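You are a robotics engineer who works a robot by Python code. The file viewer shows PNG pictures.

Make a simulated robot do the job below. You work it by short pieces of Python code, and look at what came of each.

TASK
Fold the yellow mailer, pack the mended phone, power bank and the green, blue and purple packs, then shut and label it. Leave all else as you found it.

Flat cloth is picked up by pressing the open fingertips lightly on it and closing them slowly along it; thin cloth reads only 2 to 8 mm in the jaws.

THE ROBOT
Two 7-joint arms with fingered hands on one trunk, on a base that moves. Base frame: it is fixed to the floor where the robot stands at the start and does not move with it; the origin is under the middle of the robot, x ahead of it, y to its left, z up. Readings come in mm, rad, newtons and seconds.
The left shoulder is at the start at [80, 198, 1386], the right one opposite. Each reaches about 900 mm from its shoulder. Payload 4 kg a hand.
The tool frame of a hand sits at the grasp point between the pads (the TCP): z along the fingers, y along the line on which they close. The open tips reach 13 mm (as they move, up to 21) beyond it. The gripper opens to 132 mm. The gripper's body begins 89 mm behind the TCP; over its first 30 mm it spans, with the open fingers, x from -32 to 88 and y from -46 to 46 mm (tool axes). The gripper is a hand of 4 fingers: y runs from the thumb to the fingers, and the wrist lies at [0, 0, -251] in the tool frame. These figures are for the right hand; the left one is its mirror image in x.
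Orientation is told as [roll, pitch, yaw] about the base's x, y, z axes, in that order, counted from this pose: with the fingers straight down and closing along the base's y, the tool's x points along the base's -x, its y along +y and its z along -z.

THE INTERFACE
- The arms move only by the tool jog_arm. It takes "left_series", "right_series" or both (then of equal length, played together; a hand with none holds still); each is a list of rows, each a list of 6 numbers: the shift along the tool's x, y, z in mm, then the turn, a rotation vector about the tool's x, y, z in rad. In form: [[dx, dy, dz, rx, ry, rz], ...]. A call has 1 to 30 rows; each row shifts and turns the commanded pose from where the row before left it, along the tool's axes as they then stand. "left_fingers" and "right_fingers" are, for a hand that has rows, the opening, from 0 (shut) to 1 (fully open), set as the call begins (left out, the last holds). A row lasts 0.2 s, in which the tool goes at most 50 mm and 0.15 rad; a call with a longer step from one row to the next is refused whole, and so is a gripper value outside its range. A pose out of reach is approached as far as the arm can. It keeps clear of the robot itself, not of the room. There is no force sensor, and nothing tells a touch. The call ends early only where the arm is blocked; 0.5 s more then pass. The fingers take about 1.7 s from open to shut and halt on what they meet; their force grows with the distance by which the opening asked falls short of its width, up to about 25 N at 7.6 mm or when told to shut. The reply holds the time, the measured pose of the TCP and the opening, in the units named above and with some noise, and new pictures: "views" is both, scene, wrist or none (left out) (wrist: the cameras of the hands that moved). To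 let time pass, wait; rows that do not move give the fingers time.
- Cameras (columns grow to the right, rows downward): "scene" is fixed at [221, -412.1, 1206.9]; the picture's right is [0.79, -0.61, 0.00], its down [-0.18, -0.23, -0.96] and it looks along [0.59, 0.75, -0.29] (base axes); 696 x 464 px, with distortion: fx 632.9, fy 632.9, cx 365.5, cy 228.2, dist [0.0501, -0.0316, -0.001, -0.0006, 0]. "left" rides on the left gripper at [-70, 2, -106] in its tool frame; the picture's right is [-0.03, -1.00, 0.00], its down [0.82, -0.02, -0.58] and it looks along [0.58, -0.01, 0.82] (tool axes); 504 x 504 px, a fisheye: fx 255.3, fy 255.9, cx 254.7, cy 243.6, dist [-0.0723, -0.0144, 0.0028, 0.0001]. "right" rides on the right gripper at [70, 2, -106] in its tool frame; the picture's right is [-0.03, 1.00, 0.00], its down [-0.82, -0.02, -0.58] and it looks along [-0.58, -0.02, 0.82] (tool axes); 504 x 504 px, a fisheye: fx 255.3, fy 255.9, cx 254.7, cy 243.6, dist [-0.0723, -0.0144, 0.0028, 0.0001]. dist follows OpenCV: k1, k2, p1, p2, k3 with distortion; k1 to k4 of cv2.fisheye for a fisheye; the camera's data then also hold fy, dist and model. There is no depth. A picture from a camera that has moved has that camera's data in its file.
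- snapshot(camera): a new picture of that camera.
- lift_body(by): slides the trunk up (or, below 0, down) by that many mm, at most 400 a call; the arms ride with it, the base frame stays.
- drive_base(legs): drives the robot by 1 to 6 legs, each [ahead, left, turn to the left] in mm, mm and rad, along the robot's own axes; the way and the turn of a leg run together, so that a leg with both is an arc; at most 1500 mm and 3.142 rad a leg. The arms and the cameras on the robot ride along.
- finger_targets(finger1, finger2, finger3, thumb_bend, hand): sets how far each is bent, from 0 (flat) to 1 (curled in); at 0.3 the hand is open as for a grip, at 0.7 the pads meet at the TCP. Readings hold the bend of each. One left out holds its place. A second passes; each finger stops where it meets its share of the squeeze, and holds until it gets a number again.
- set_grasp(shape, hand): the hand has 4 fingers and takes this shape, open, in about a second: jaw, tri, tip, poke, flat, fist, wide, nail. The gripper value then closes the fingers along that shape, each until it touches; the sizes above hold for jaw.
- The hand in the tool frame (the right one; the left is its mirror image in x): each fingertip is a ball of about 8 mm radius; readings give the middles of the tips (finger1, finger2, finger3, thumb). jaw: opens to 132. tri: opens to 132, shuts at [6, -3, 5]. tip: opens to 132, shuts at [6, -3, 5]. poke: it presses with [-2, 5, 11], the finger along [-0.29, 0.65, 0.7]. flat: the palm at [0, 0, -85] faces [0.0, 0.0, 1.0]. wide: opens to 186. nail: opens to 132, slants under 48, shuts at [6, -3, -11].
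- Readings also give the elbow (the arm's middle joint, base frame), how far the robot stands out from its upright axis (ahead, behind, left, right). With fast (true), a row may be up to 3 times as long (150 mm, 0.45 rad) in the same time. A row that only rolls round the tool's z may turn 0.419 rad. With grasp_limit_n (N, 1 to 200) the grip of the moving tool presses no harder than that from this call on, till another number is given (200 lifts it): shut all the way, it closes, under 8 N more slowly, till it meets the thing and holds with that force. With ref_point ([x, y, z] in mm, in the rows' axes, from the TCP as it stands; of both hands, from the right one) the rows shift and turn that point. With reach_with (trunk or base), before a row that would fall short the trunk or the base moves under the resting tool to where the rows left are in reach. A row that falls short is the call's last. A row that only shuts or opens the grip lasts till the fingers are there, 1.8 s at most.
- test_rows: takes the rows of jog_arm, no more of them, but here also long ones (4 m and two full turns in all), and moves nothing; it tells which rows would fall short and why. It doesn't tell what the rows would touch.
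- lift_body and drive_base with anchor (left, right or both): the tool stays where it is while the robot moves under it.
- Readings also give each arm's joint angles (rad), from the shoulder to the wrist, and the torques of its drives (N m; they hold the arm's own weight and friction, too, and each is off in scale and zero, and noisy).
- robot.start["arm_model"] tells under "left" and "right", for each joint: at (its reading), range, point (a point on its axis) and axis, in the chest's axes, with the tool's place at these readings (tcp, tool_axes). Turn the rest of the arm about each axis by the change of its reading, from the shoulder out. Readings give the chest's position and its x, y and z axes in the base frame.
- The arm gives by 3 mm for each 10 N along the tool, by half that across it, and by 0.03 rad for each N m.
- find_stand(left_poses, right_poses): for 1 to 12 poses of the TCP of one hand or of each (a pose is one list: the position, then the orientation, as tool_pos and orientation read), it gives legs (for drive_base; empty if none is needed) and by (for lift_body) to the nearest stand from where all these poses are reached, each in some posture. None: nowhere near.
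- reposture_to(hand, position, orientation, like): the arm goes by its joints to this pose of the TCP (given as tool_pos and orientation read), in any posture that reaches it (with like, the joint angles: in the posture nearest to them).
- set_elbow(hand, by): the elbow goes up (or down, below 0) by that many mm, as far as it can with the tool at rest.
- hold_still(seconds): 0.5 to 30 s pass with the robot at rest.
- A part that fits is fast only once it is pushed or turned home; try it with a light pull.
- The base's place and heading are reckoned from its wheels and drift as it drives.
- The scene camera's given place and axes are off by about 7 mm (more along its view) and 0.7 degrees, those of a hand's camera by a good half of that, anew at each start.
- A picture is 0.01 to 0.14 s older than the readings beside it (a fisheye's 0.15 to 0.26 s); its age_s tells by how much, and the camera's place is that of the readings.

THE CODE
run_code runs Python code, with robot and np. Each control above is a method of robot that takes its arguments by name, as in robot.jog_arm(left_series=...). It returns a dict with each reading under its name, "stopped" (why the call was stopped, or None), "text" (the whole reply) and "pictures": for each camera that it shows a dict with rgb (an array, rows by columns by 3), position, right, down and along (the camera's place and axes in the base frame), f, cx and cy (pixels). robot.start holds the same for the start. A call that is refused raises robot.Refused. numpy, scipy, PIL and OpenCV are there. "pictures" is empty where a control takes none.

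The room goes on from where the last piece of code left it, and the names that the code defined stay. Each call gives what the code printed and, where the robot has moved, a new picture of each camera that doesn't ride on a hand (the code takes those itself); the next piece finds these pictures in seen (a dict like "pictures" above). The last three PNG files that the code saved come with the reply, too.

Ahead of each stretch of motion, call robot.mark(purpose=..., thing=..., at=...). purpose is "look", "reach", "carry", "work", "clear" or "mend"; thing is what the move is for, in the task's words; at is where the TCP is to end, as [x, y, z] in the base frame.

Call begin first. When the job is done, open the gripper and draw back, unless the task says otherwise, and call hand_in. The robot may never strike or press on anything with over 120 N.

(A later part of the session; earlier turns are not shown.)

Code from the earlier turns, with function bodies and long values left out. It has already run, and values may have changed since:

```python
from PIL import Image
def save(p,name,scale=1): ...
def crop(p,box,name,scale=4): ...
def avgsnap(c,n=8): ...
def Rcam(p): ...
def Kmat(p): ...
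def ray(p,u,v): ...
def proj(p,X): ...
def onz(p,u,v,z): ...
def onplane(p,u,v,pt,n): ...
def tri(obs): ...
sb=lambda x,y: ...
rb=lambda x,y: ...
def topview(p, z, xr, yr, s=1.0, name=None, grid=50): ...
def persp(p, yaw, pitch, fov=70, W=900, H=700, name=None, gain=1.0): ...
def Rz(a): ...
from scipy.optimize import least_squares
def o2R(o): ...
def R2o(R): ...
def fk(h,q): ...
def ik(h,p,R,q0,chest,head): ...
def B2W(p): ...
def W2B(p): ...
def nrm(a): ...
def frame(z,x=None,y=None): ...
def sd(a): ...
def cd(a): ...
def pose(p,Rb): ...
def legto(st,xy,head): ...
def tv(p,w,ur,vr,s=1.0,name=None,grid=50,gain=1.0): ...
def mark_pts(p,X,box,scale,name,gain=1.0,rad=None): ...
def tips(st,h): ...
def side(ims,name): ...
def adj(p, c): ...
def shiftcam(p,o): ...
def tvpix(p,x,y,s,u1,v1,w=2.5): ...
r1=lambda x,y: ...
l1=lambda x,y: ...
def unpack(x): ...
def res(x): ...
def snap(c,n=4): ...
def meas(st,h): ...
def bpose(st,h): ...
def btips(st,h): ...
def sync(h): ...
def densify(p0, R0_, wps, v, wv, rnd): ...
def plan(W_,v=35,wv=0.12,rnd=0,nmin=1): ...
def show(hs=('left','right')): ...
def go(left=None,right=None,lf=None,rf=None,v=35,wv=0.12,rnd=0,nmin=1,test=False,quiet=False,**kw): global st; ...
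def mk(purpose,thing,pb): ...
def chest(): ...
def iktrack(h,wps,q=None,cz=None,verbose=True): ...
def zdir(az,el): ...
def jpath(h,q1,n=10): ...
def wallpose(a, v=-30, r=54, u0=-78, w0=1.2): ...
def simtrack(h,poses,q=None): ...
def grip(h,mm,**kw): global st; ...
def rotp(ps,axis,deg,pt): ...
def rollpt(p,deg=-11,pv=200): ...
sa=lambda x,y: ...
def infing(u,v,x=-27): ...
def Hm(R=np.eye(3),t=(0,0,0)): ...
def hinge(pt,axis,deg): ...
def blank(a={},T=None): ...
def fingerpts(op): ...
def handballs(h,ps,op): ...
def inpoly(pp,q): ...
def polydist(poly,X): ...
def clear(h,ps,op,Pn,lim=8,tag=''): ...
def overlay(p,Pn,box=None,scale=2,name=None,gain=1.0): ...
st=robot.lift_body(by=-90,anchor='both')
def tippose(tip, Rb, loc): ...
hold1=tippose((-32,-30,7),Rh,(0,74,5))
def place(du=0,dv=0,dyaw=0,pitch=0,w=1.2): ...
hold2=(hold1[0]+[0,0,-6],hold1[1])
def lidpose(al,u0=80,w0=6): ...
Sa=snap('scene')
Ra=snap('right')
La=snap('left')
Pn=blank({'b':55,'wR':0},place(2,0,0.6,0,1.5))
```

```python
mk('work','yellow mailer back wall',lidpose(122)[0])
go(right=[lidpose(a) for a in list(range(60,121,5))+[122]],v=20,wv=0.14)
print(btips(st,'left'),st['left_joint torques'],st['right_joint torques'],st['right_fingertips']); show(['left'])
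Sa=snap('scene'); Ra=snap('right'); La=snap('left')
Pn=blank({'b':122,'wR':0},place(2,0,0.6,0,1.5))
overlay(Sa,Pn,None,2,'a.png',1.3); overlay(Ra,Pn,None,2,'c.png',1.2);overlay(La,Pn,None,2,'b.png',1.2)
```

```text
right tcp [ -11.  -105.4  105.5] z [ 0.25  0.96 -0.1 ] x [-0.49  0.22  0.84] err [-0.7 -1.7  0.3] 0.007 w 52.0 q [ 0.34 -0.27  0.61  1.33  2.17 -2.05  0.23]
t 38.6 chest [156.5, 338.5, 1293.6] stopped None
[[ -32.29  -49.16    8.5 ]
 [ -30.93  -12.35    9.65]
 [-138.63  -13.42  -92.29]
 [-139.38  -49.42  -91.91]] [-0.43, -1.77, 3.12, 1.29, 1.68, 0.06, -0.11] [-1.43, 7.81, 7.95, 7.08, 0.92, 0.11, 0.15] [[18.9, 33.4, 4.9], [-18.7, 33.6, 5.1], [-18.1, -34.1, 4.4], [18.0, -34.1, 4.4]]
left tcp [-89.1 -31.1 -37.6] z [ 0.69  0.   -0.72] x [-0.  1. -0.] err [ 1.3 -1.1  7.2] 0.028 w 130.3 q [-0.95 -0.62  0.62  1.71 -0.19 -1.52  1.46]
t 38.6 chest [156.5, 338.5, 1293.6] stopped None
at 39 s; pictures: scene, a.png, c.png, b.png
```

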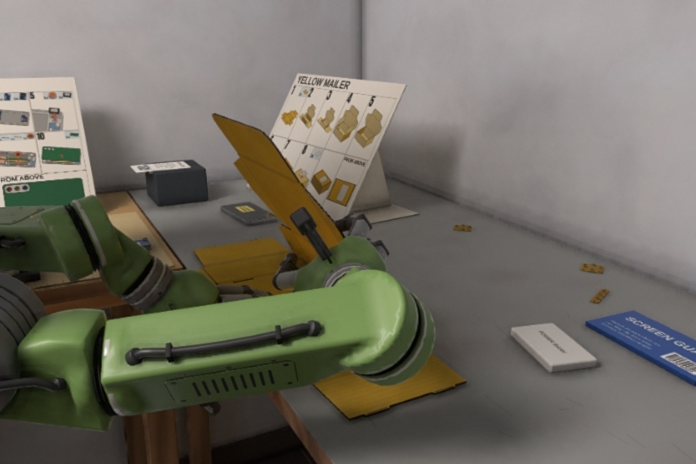

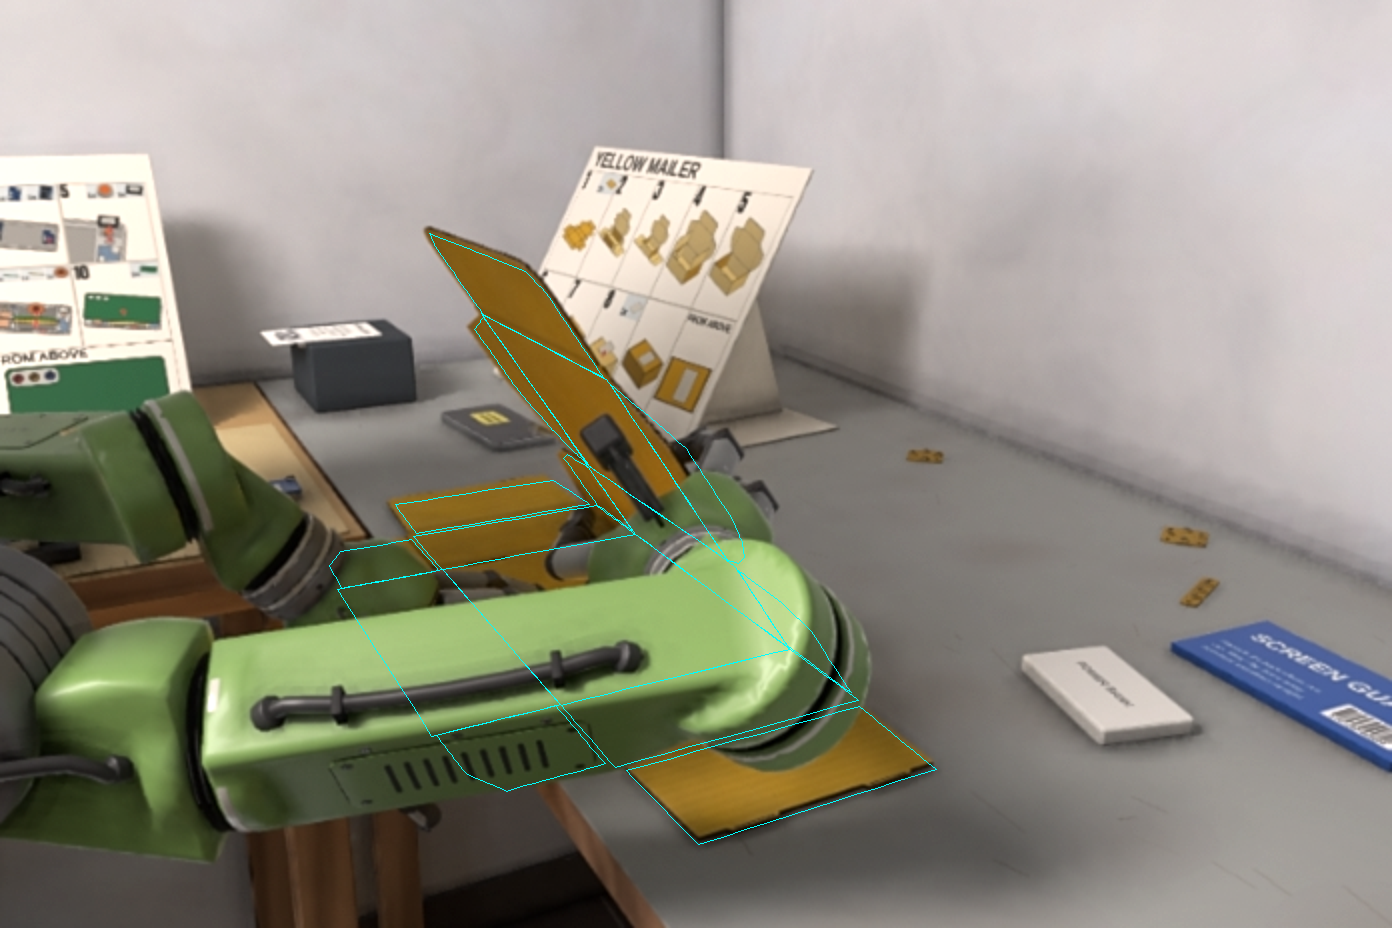

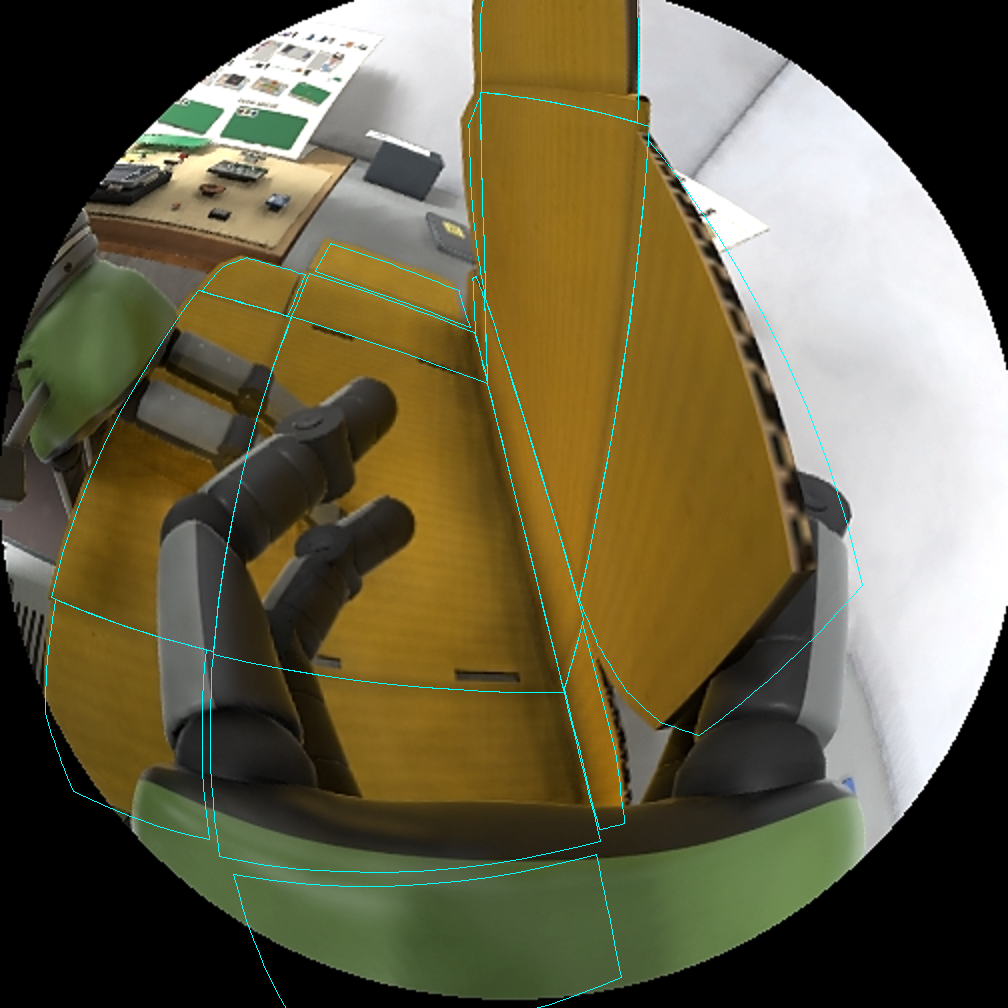

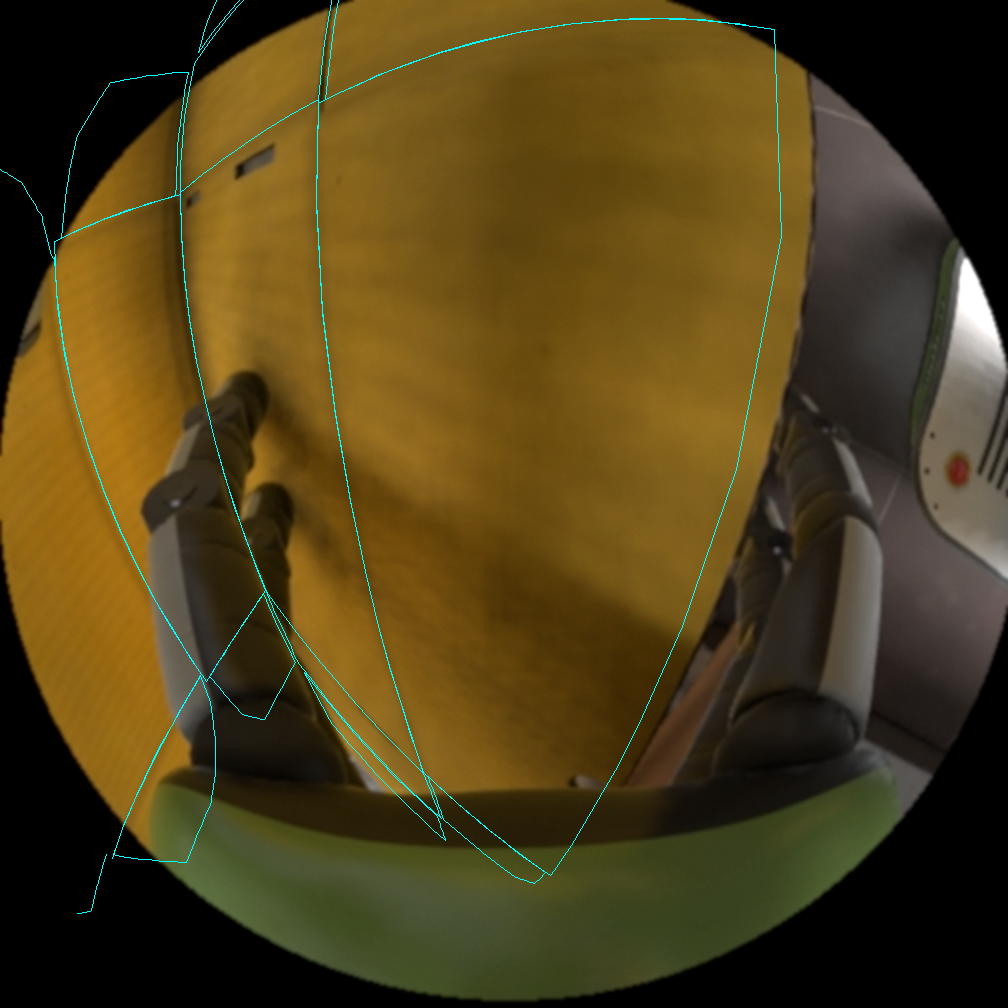

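```python
mk('clear','yellow mailer back wall',lidpose(88)[0])
go(right=[lidpose(a) for a in list(range(118,87,-5))],v=20,wv=0.14)
Sa=snap('scene'); Ra=snap('right'); La=snap('left')
Pn=blank({'b':90,'wR':0},place(2,0,0.6,0,1.5))
overlay(Sa,Pn,None,2,'a.png',1.3); overlay(Ra,Pn,None,2,'c.png',1.2)
```

```text
right tcp [  61.3 -101.1  140.9] z [ 0.2   0.97 -0.11] x [0.06 0.1  0.99] err [0.7 1.  1.2] 0.004 w 51.5 q [ 0.28 -0.03  0.67  1.07  2.15 -2.04  0.85]
t 40.3 chest [156.6, 337.8, 1293.1] stopped None
at 40 s; pictures: scene, a.png, c.png
```

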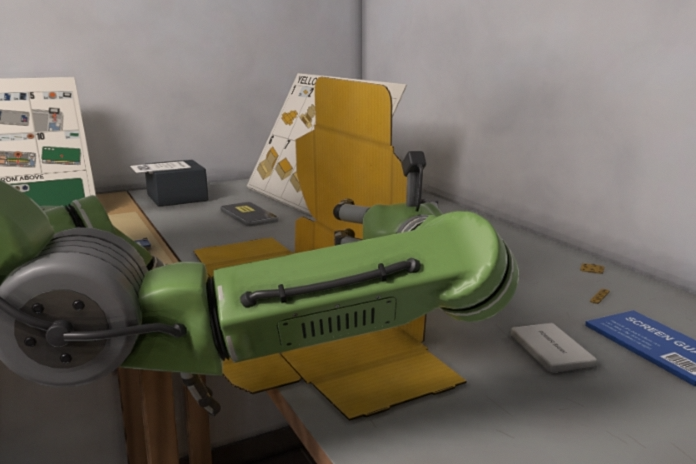

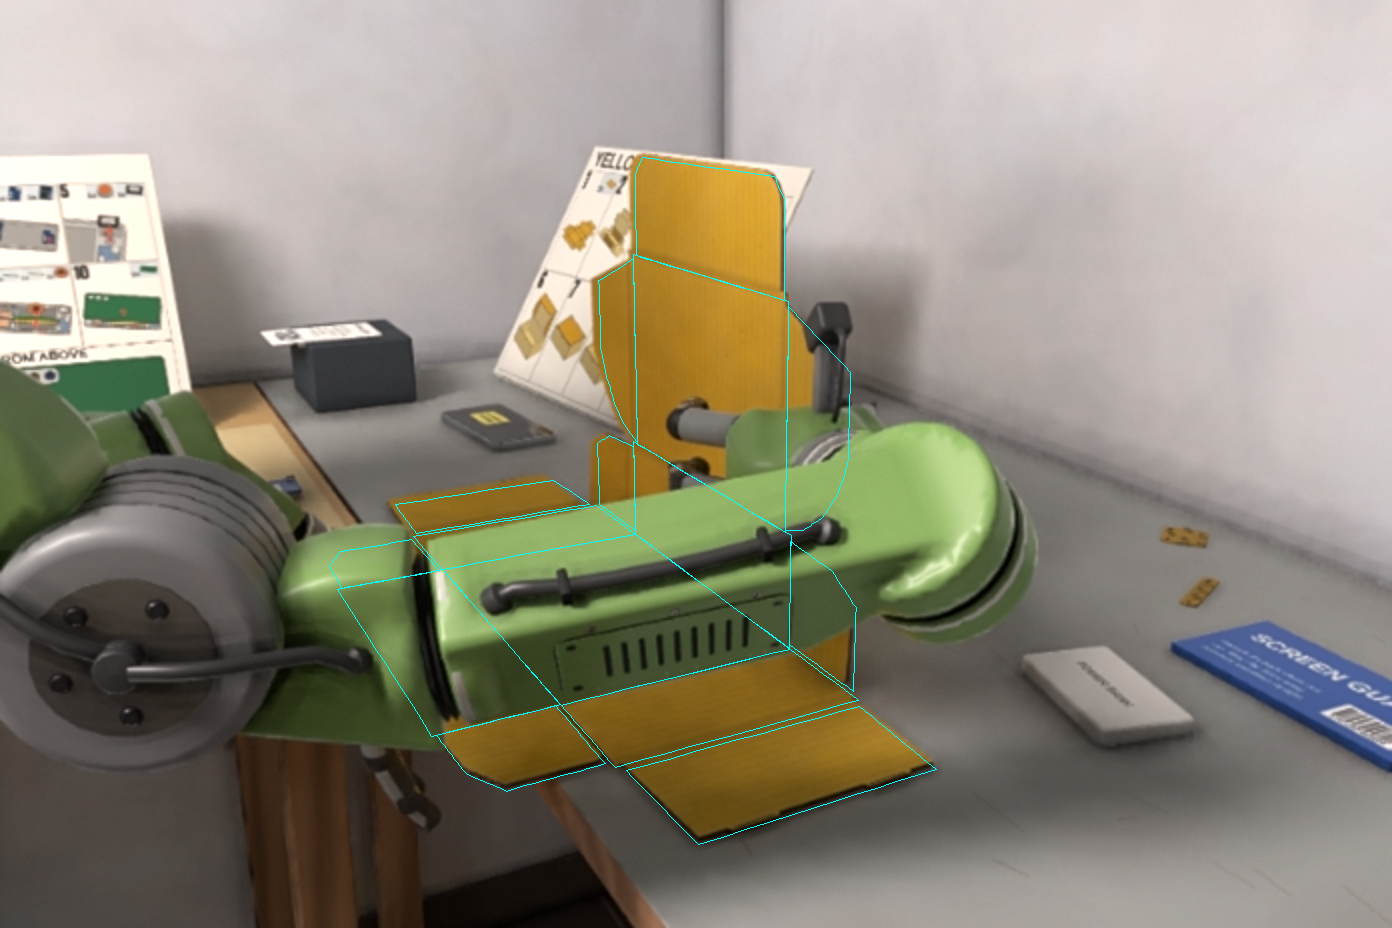

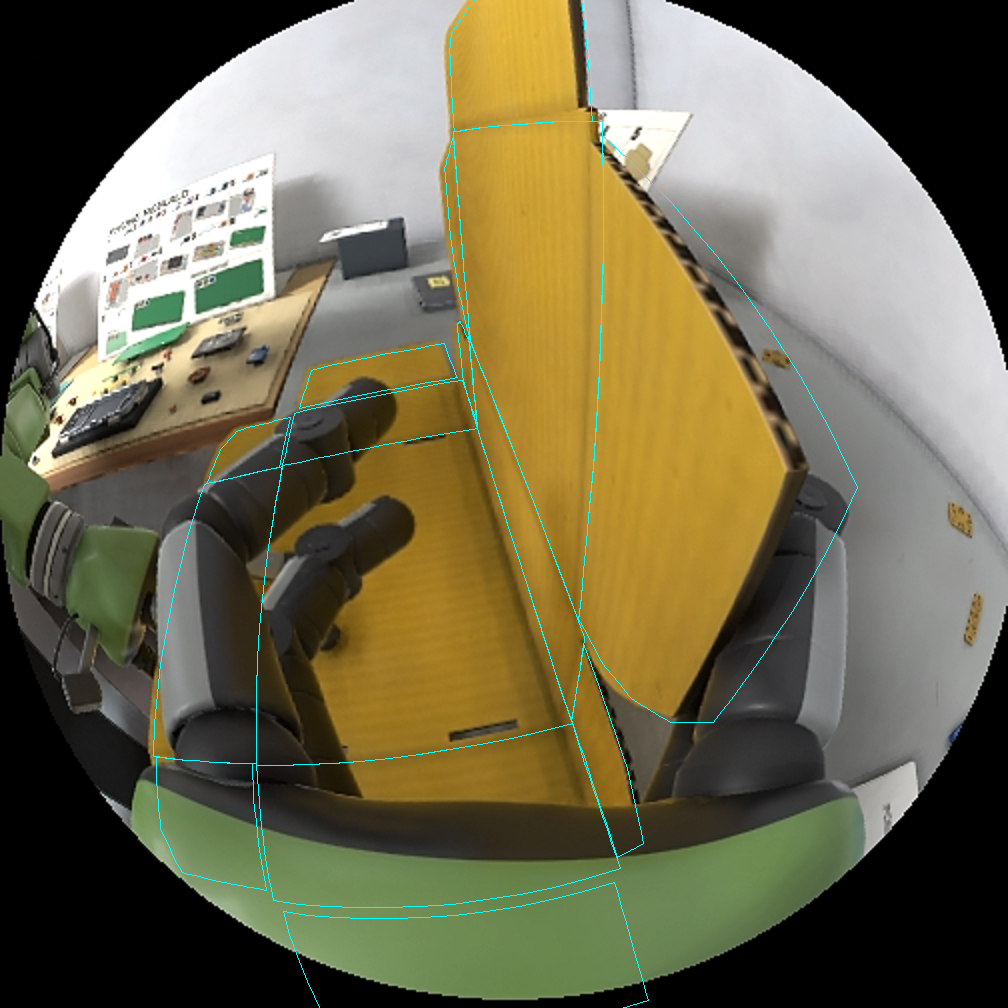

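```python
mk('clear','yellow mailer back wall',lidpose(76)[0])
go(right=[lidpose(a) for a in (82,76)],v=15,wv=0.14)
Sa=snap('scene'); Ra=snap('right')
Pn=blank({'b':84,'wR':0},place(2,0,0.6,0,1.5))
overlay(Sa,Pn,None,2,'a.png',1.3); overlay(Ra,Pn,None,2,'c.png',1.2)
```

```text
right tcp [  90.6 -100.9  142.2] z [ 0.19  0.98 -0.11] x [0.25 0.06 0.97] err [1.5 0.2 0.5] 0.01 w 52.1 q [ 0.26  0.1   0.64  0.93  2.15 -2.02  1.  ]
t 41.1 chest [156.8, 337.7, 1293.1] stopped None
at 41 s; pictures: scene, a.png, c.png
```

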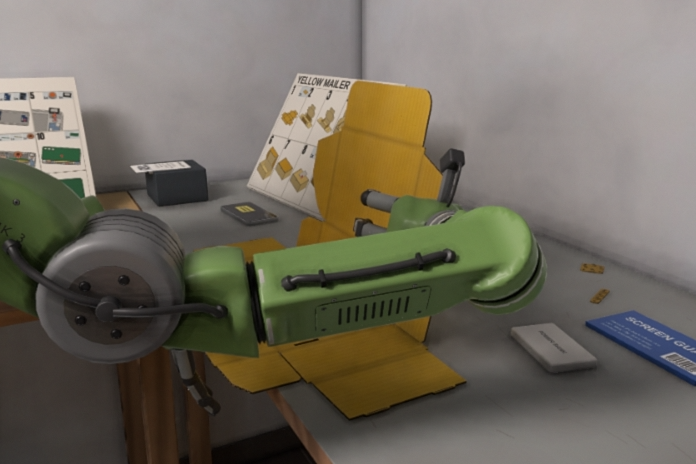

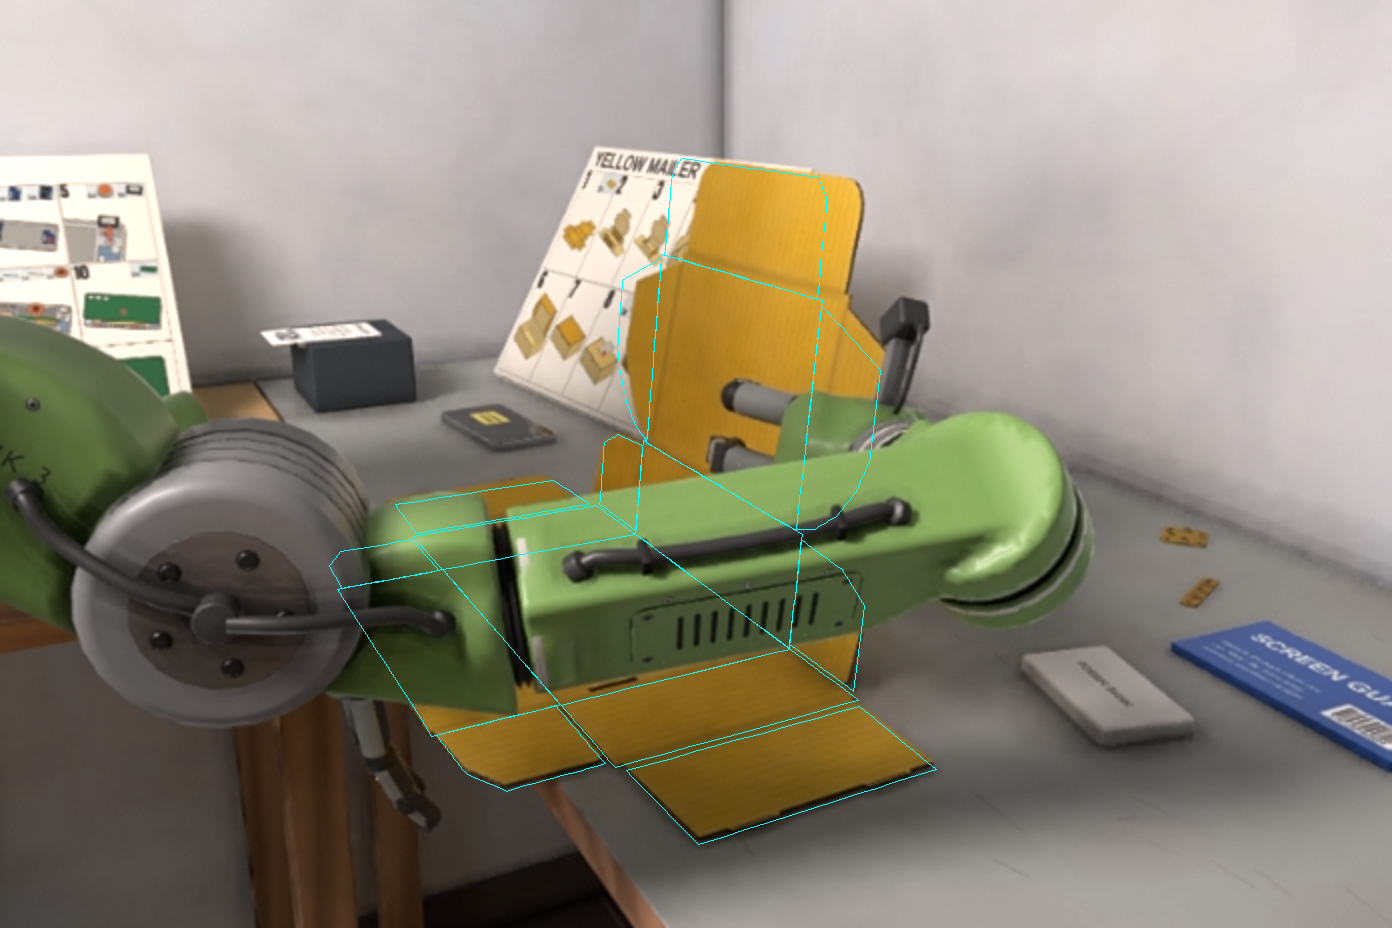

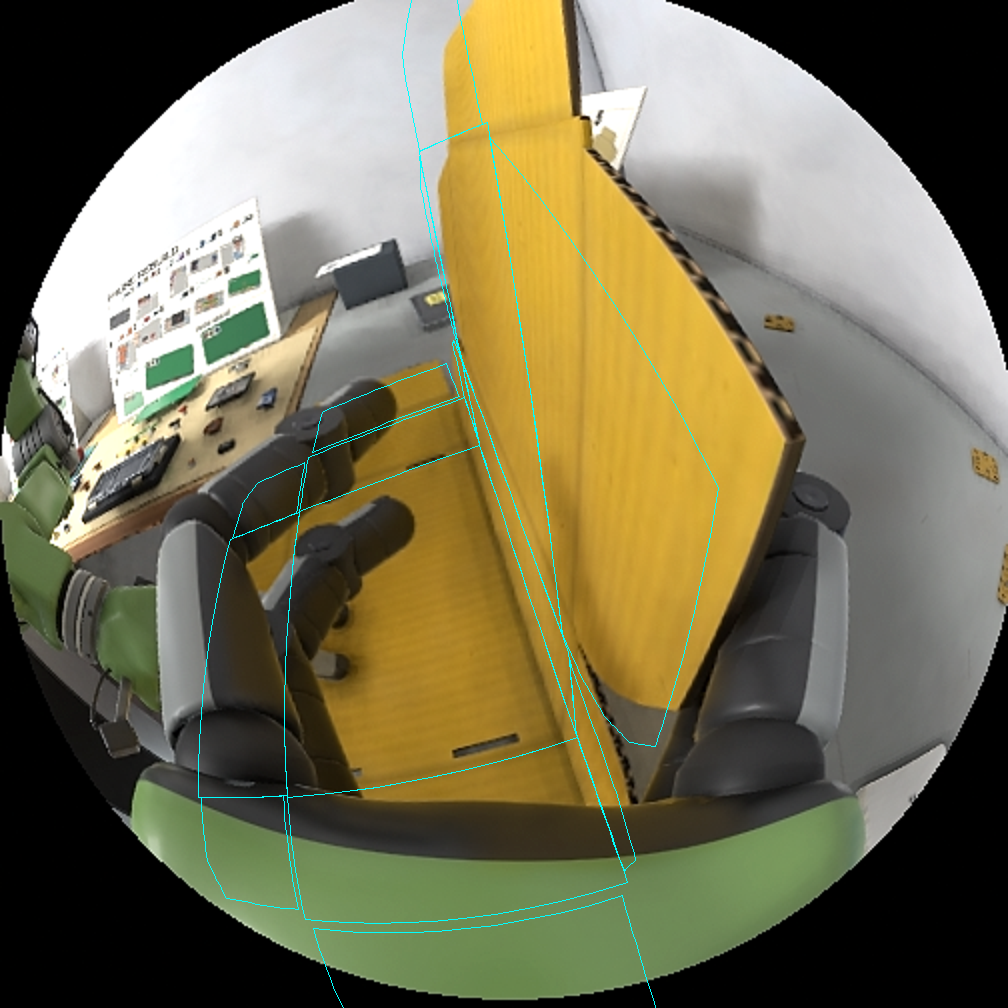

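```python
def fitblank(obs,a0,free,T0=(2,0,0.6,0,1.5),freeT=(),prior=None):
    # obs: (pic,panel,vertex index,u,v)
    def un(x):
        a=dict(a0); a.update(zip(free,x[:len(free)])); T=list(T0)
        for i,k in enumerate(freeT): T[k]=x[len(free)+i]
        return a,T
    x0=np.array([a0.get(k,0.) for k in free]+[T0[k] for k in freeT],float)
    def f(x):
        a,T=un(x); Pn=blank(a,place(*T))
        return np.r_[np.concatenate([proj(p,B2W(Pn[k][i]))[0]-[u,v] for p,k,i,u,v in obs]),(x-x0)*0.02]
    s=least_squares(f,x0,loss='soft_l1'); a,T=un(s.x)
    print({k:round(float(v),1) for k,v in a.items()},np.round(T,1),'res',np.round(s.fun[:2*len(obs)],1)); return a,T
h2=lambda x,y:(x/2-.5,y/2-.5)
a,T=fitblank([(Ra,'lid',3,*h2(587,120)),(Ra,'wR',5,*h2(795,440)),(Ra,'wR',4,*h2(680,707)),(Ra,'wR',0,*h2(580,648)),(Sa,'lid',3,*h2(848,295)),(Sa,'lid',2,*h2(683,255))],{'b':80},['b','lid','wR'],freeT=(0,1,4))
clear('right',bpose(st,'right'),52,blank(a,place(*T)),10)
```

```text
{'b': 79.2, 'lid': -0.2, 'wR': 5.6} [2.3 2.8 0.6 0.  1.2] res [  0.1   0.2  -0.1  -0.4   0.3   6.2  -0.2 -12.9  -1.    3.6   0.1   0.7]
 right [  91. -101.  142.] lid:tip+y-x:6 wR:prox+y+x:4
at 41 s; pictures: none, as the robot has not moved
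```

```python
mk('clear','yellow mailer back wall',lidpose(64)[0])
go(right=[lidpose(a) for a in (70,64)],v=15,wv=0.14)
Sa=snap('scene'); Ra=snap('right')
Pn=blank({'b':74,'wR':5},place(2.3,2.8,0.6,0,1.2))
overlay(Sa,Pn,None,2,'a.png',1.3); overlay(Ra,Pn,None,2,'c.png',1.2)
```

```text
right tcp [ 118.5 -100.2  137.5] z [ 0.21  0.97 -0.09] x [ 0.43 -0.01  0.9 ] err [ 0.8 -0.7 -0.4] 0.005 w 51.9 q [ 0.24  0.21  0.59  0.81  2.13 -1.97  1.11]
t 42.0 chest [156.8, 337.7, 1293.1] stopped None
at 42 s; pictures: scene, a.png, c.png
```

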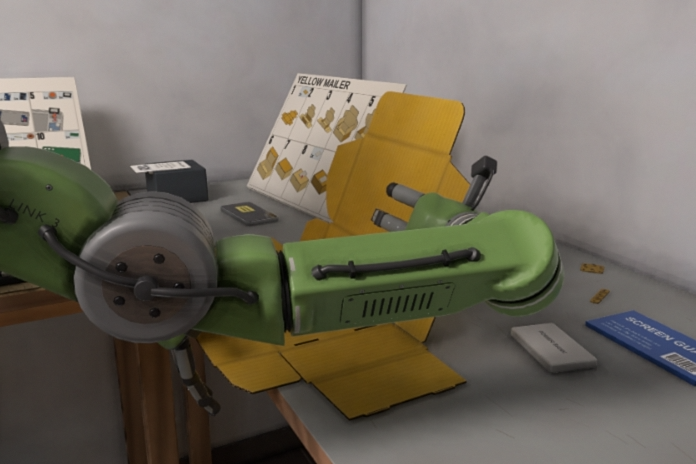

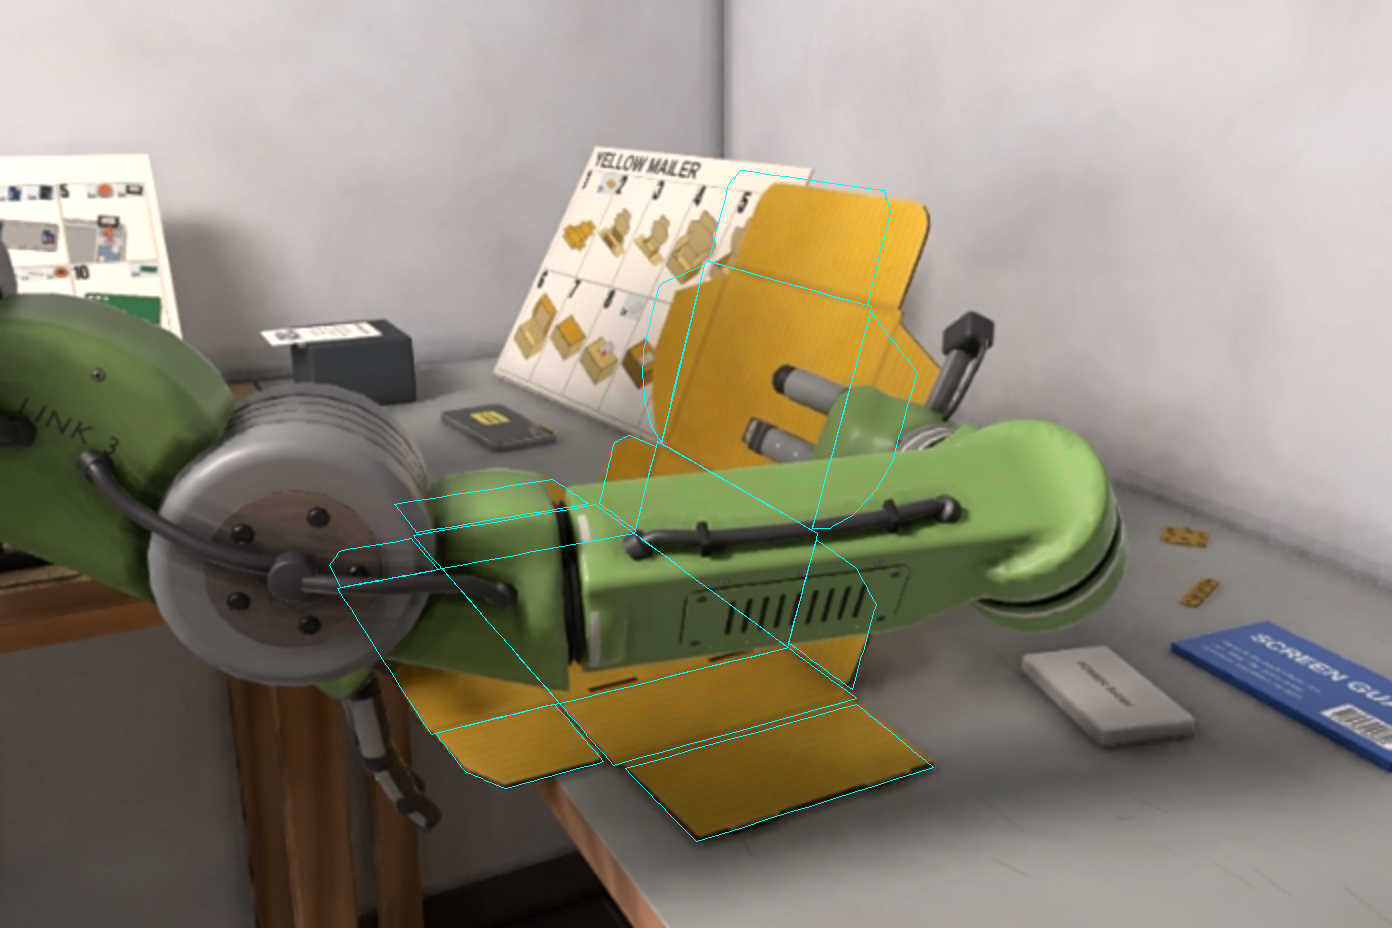

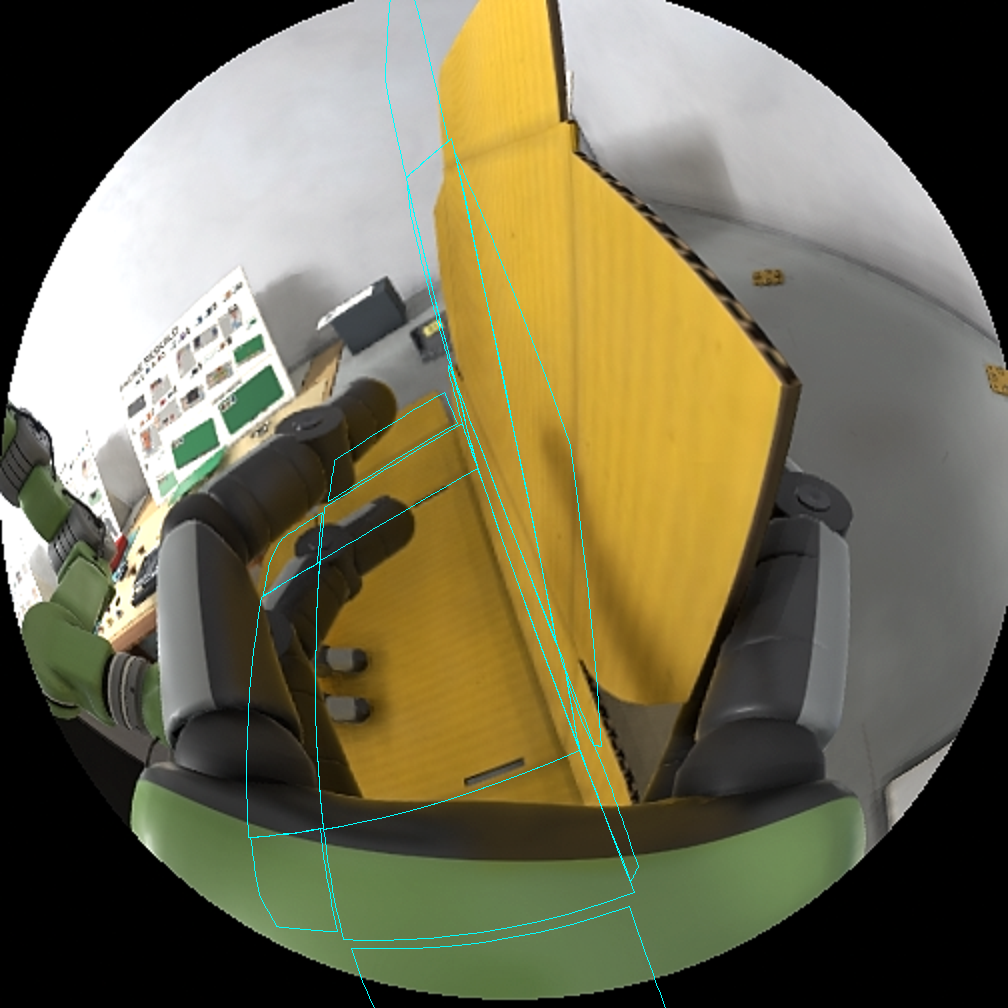

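```python
print(st['right_joint torques'])
mk('clear','yellow mailer back wall',lidpose(42)[0])
go(right=[lidpose(a) for a in (58,52,47,42)],v=15,wv=0.14)
print(st['right_joint torques'])
Sa=snap('scene'); Ra=snap('right')
Pn=blank({'b':55,'wR':2},place(2.3,2.8,0.6,0,1.2))
overlay(Sa,Pn,None,2,'a.png',1.3); overlay(Ra,Pn,None,2,'c.png',1.2)
```

```text
[-0.79, 15.0, 10.85, 7.58, 1.03, 0.44, 0.12]
right tcp [166.  -96.5 115.8] z [ 0.26  0.96 -0.1 ] x [ 0.72 -0.13  0.68] err [0.  0.2 0.1] 0.007 w 51.9 q [ 0.21  0.41  0.47  0.57  2.06 -1.84  1.29]
t 44.2 chest [156.7, 337.7, 1293.1] stopped None
[-1.16, 17.63, 10.58, 7.32, 0.92, 0.34, 0.07]
at 44 s; pictures: scene, a.png, c.png
```

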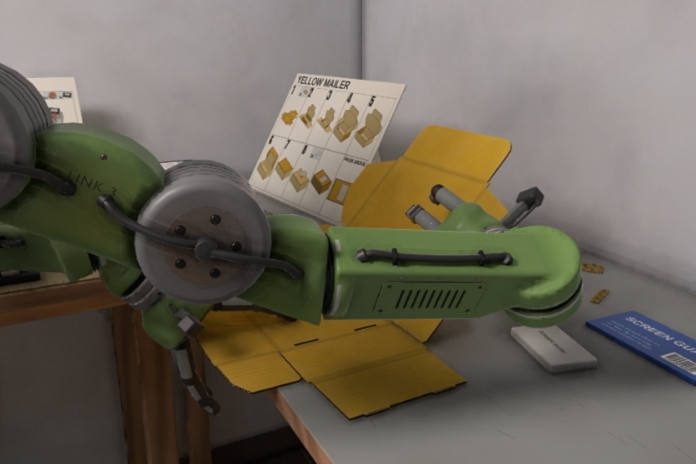

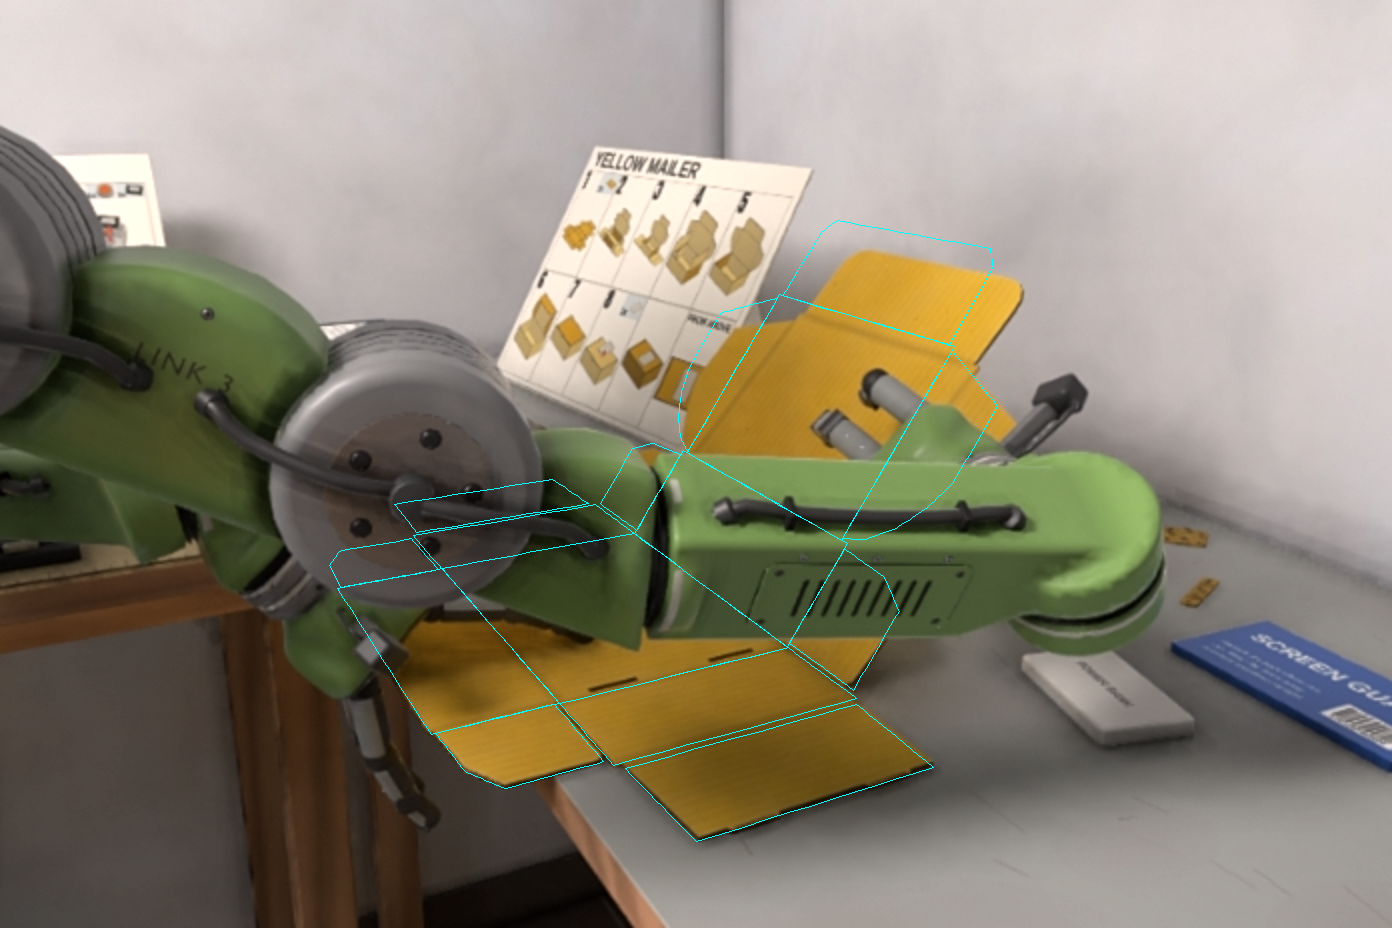

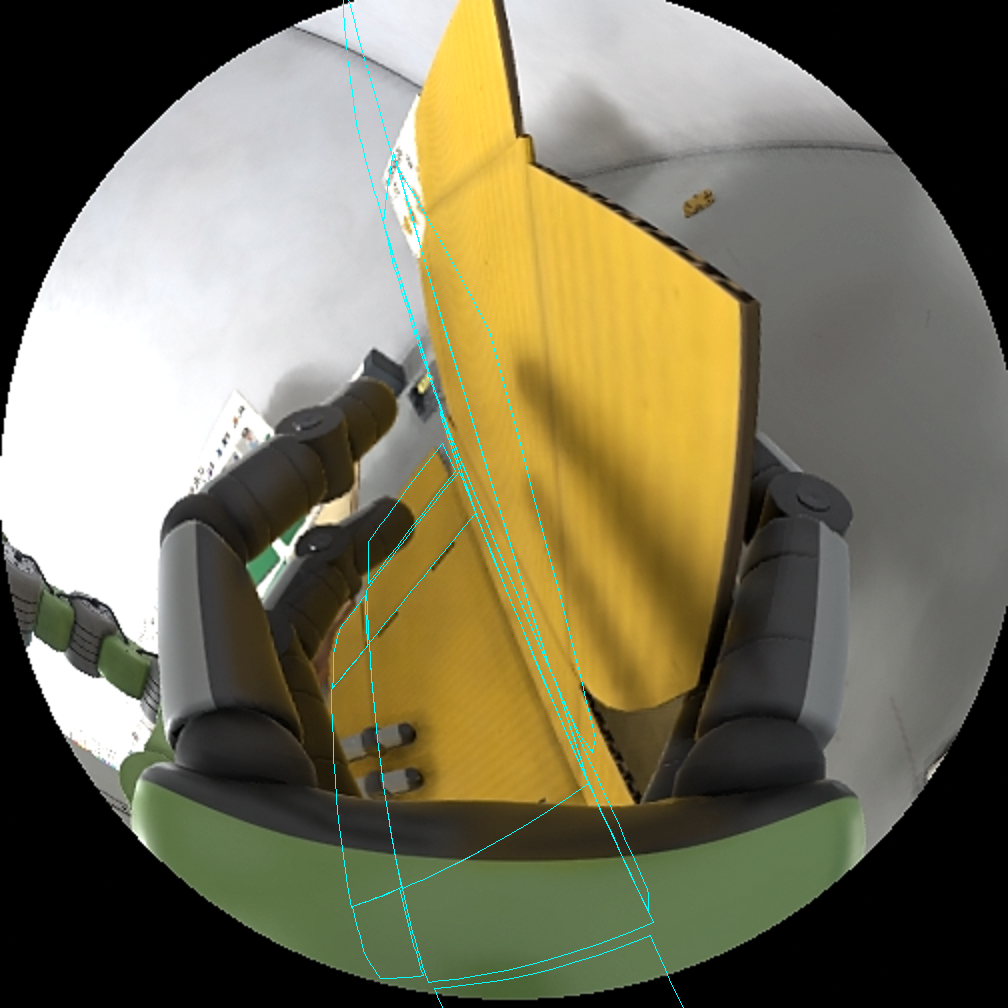

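```python
Rb_=Ra; Sb_=Sa
st=robot.hold_still(seconds=3)
Sa=snap('scene'); Ra=snap('right')
def cimg(p,box,s,g=1.):
    im=Image.fromarray(np.clip(p['rgb']*float(g),0,255).astype(np.uint8)).crop(box); return im.resize((int(im.width*s),int(im.height*s)),Image.BICUBIC)
side([cimg(Rb_,(240,40,440,400),3,1.3),cimg(Ra,(240,40,440,400),3,1.3)],'a.png')
side([cimg(Sb_,(380,110,540,230),4,1.3),cimg(Sa,(380,110,540,230),4,1.3)],'b.png')
print(st['right_joint torques'],st['left_joint torques'],st['left_fingertips'])
```

```text
[-0.89, 16.94, 10.74, 7.72, 1.02, 0.27, 0.1] [0.24, -0.72, 3.28, 1.5, 1.5, -0.01, -0.08] [[-18.2, 74.3, 4.4], [18.1, 74.2, 4.7], [18.1, -73.5, 5.5], [-17.9, -74.0, 4.7]]
at 47 s; pictures: scene, a.png, b.png
```

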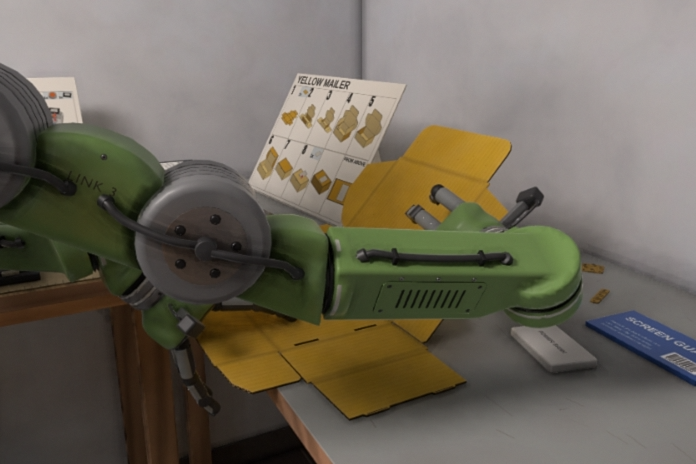

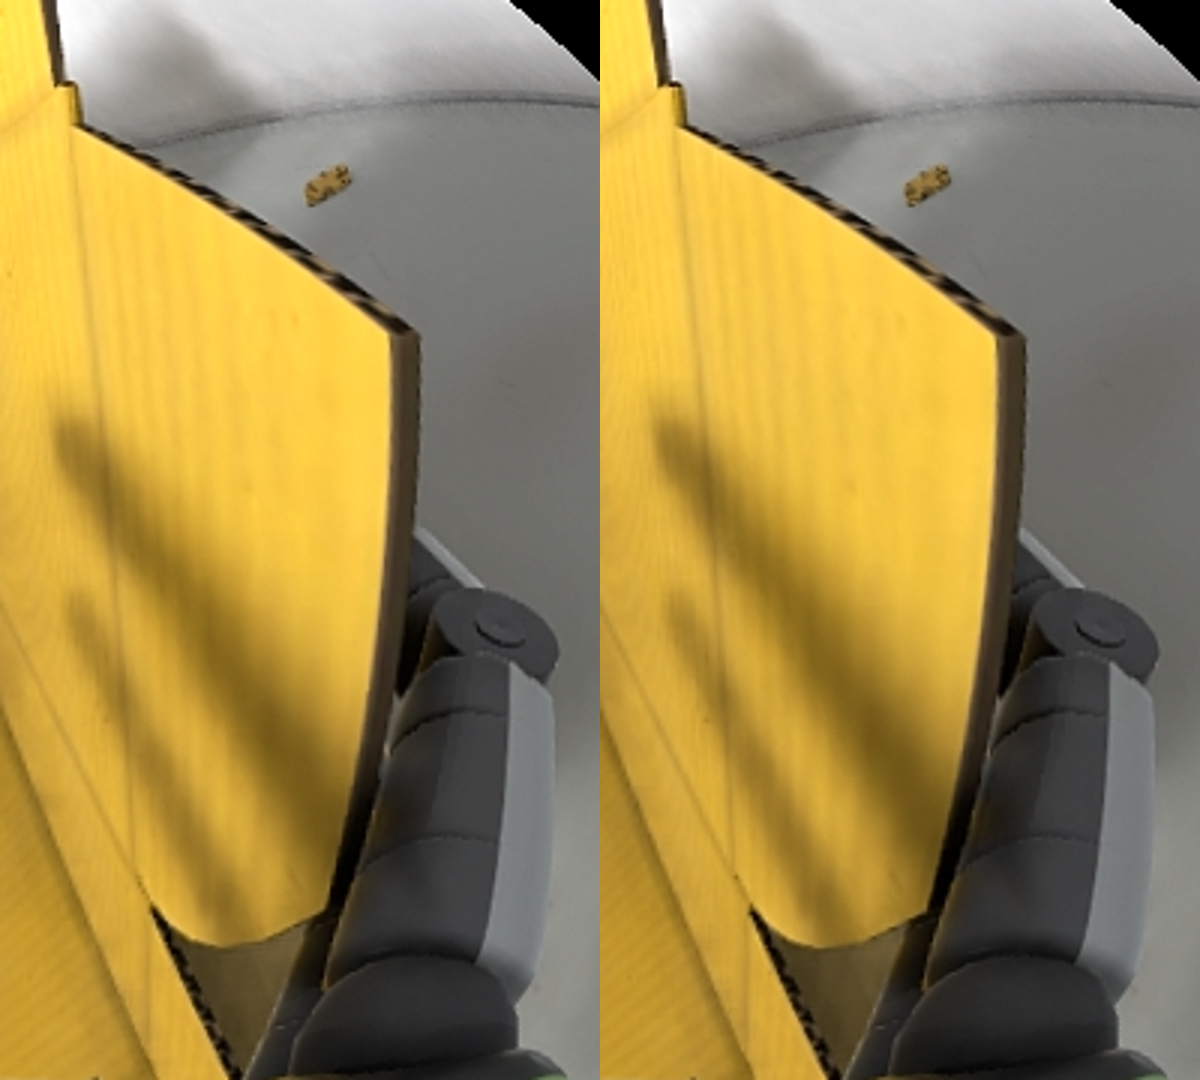

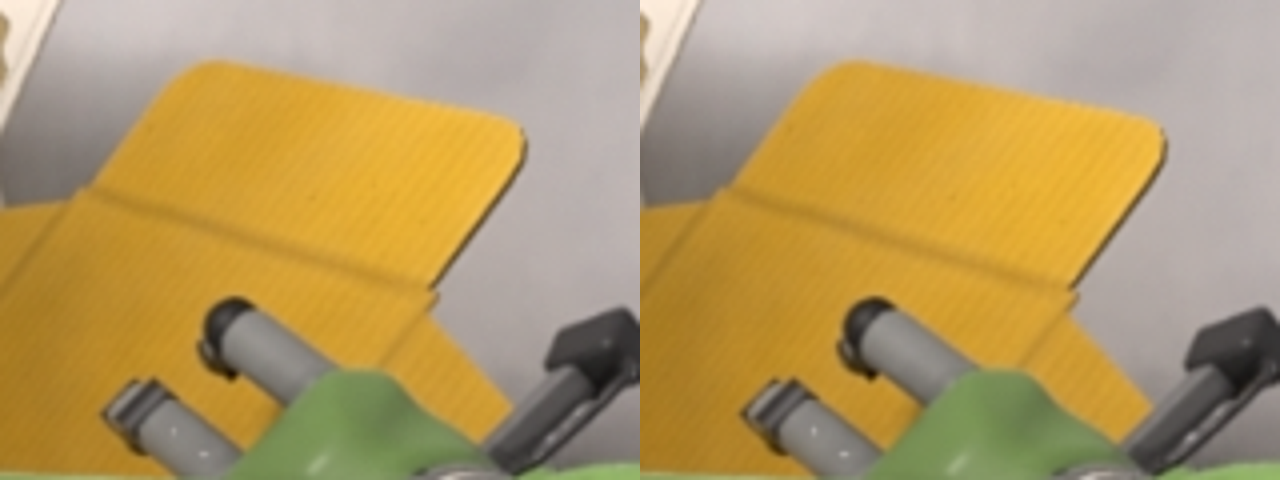

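```python
mk('work','yellow mailer back wall',lidpose(88)[0])
go(right=[lidpose(a) for a in list(range(48,89,5))],v=20,wv=0.14)
def tq(h,n=8): return np.mean([robot.snapshot(camera='scene')[h+'_joint torques'] for i in range(n)],0)
t0=st['time']; A1=snap('right',2); print(st['right_joint torques'])
st=robot.hold_still(seconds=8); A2=snap('right',2); print(st['right_joint torques'],st['time']-t0)
side([cimg(A1,(220,30,440,400),3,1.2),cimg(A2,(220,30,440,400),3,1.2)],'a.png')
```

```text
right tcp [  61.6 -103.4  139.6] z [ 0.21  0.97 -0.11] x [0.06 0.1  0.99] err [ 0.9 -1.3 -0.1] 0.002 w 52.3 q [ 0.28 -0.03  0.67  1.06  2.16 -2.04  0.84]
t 49.0 chest [156.4, 337.6, 1293.1] stopped None
[-1.88, 11.92, 10.07, 7.9, 1.03, 0.28, 0.15]
[-1.32, 12.45, 9.72, 7.63, 0.96, 0.39, 0.06] 8.0
at 57 s; pictures: scene, a.png
```

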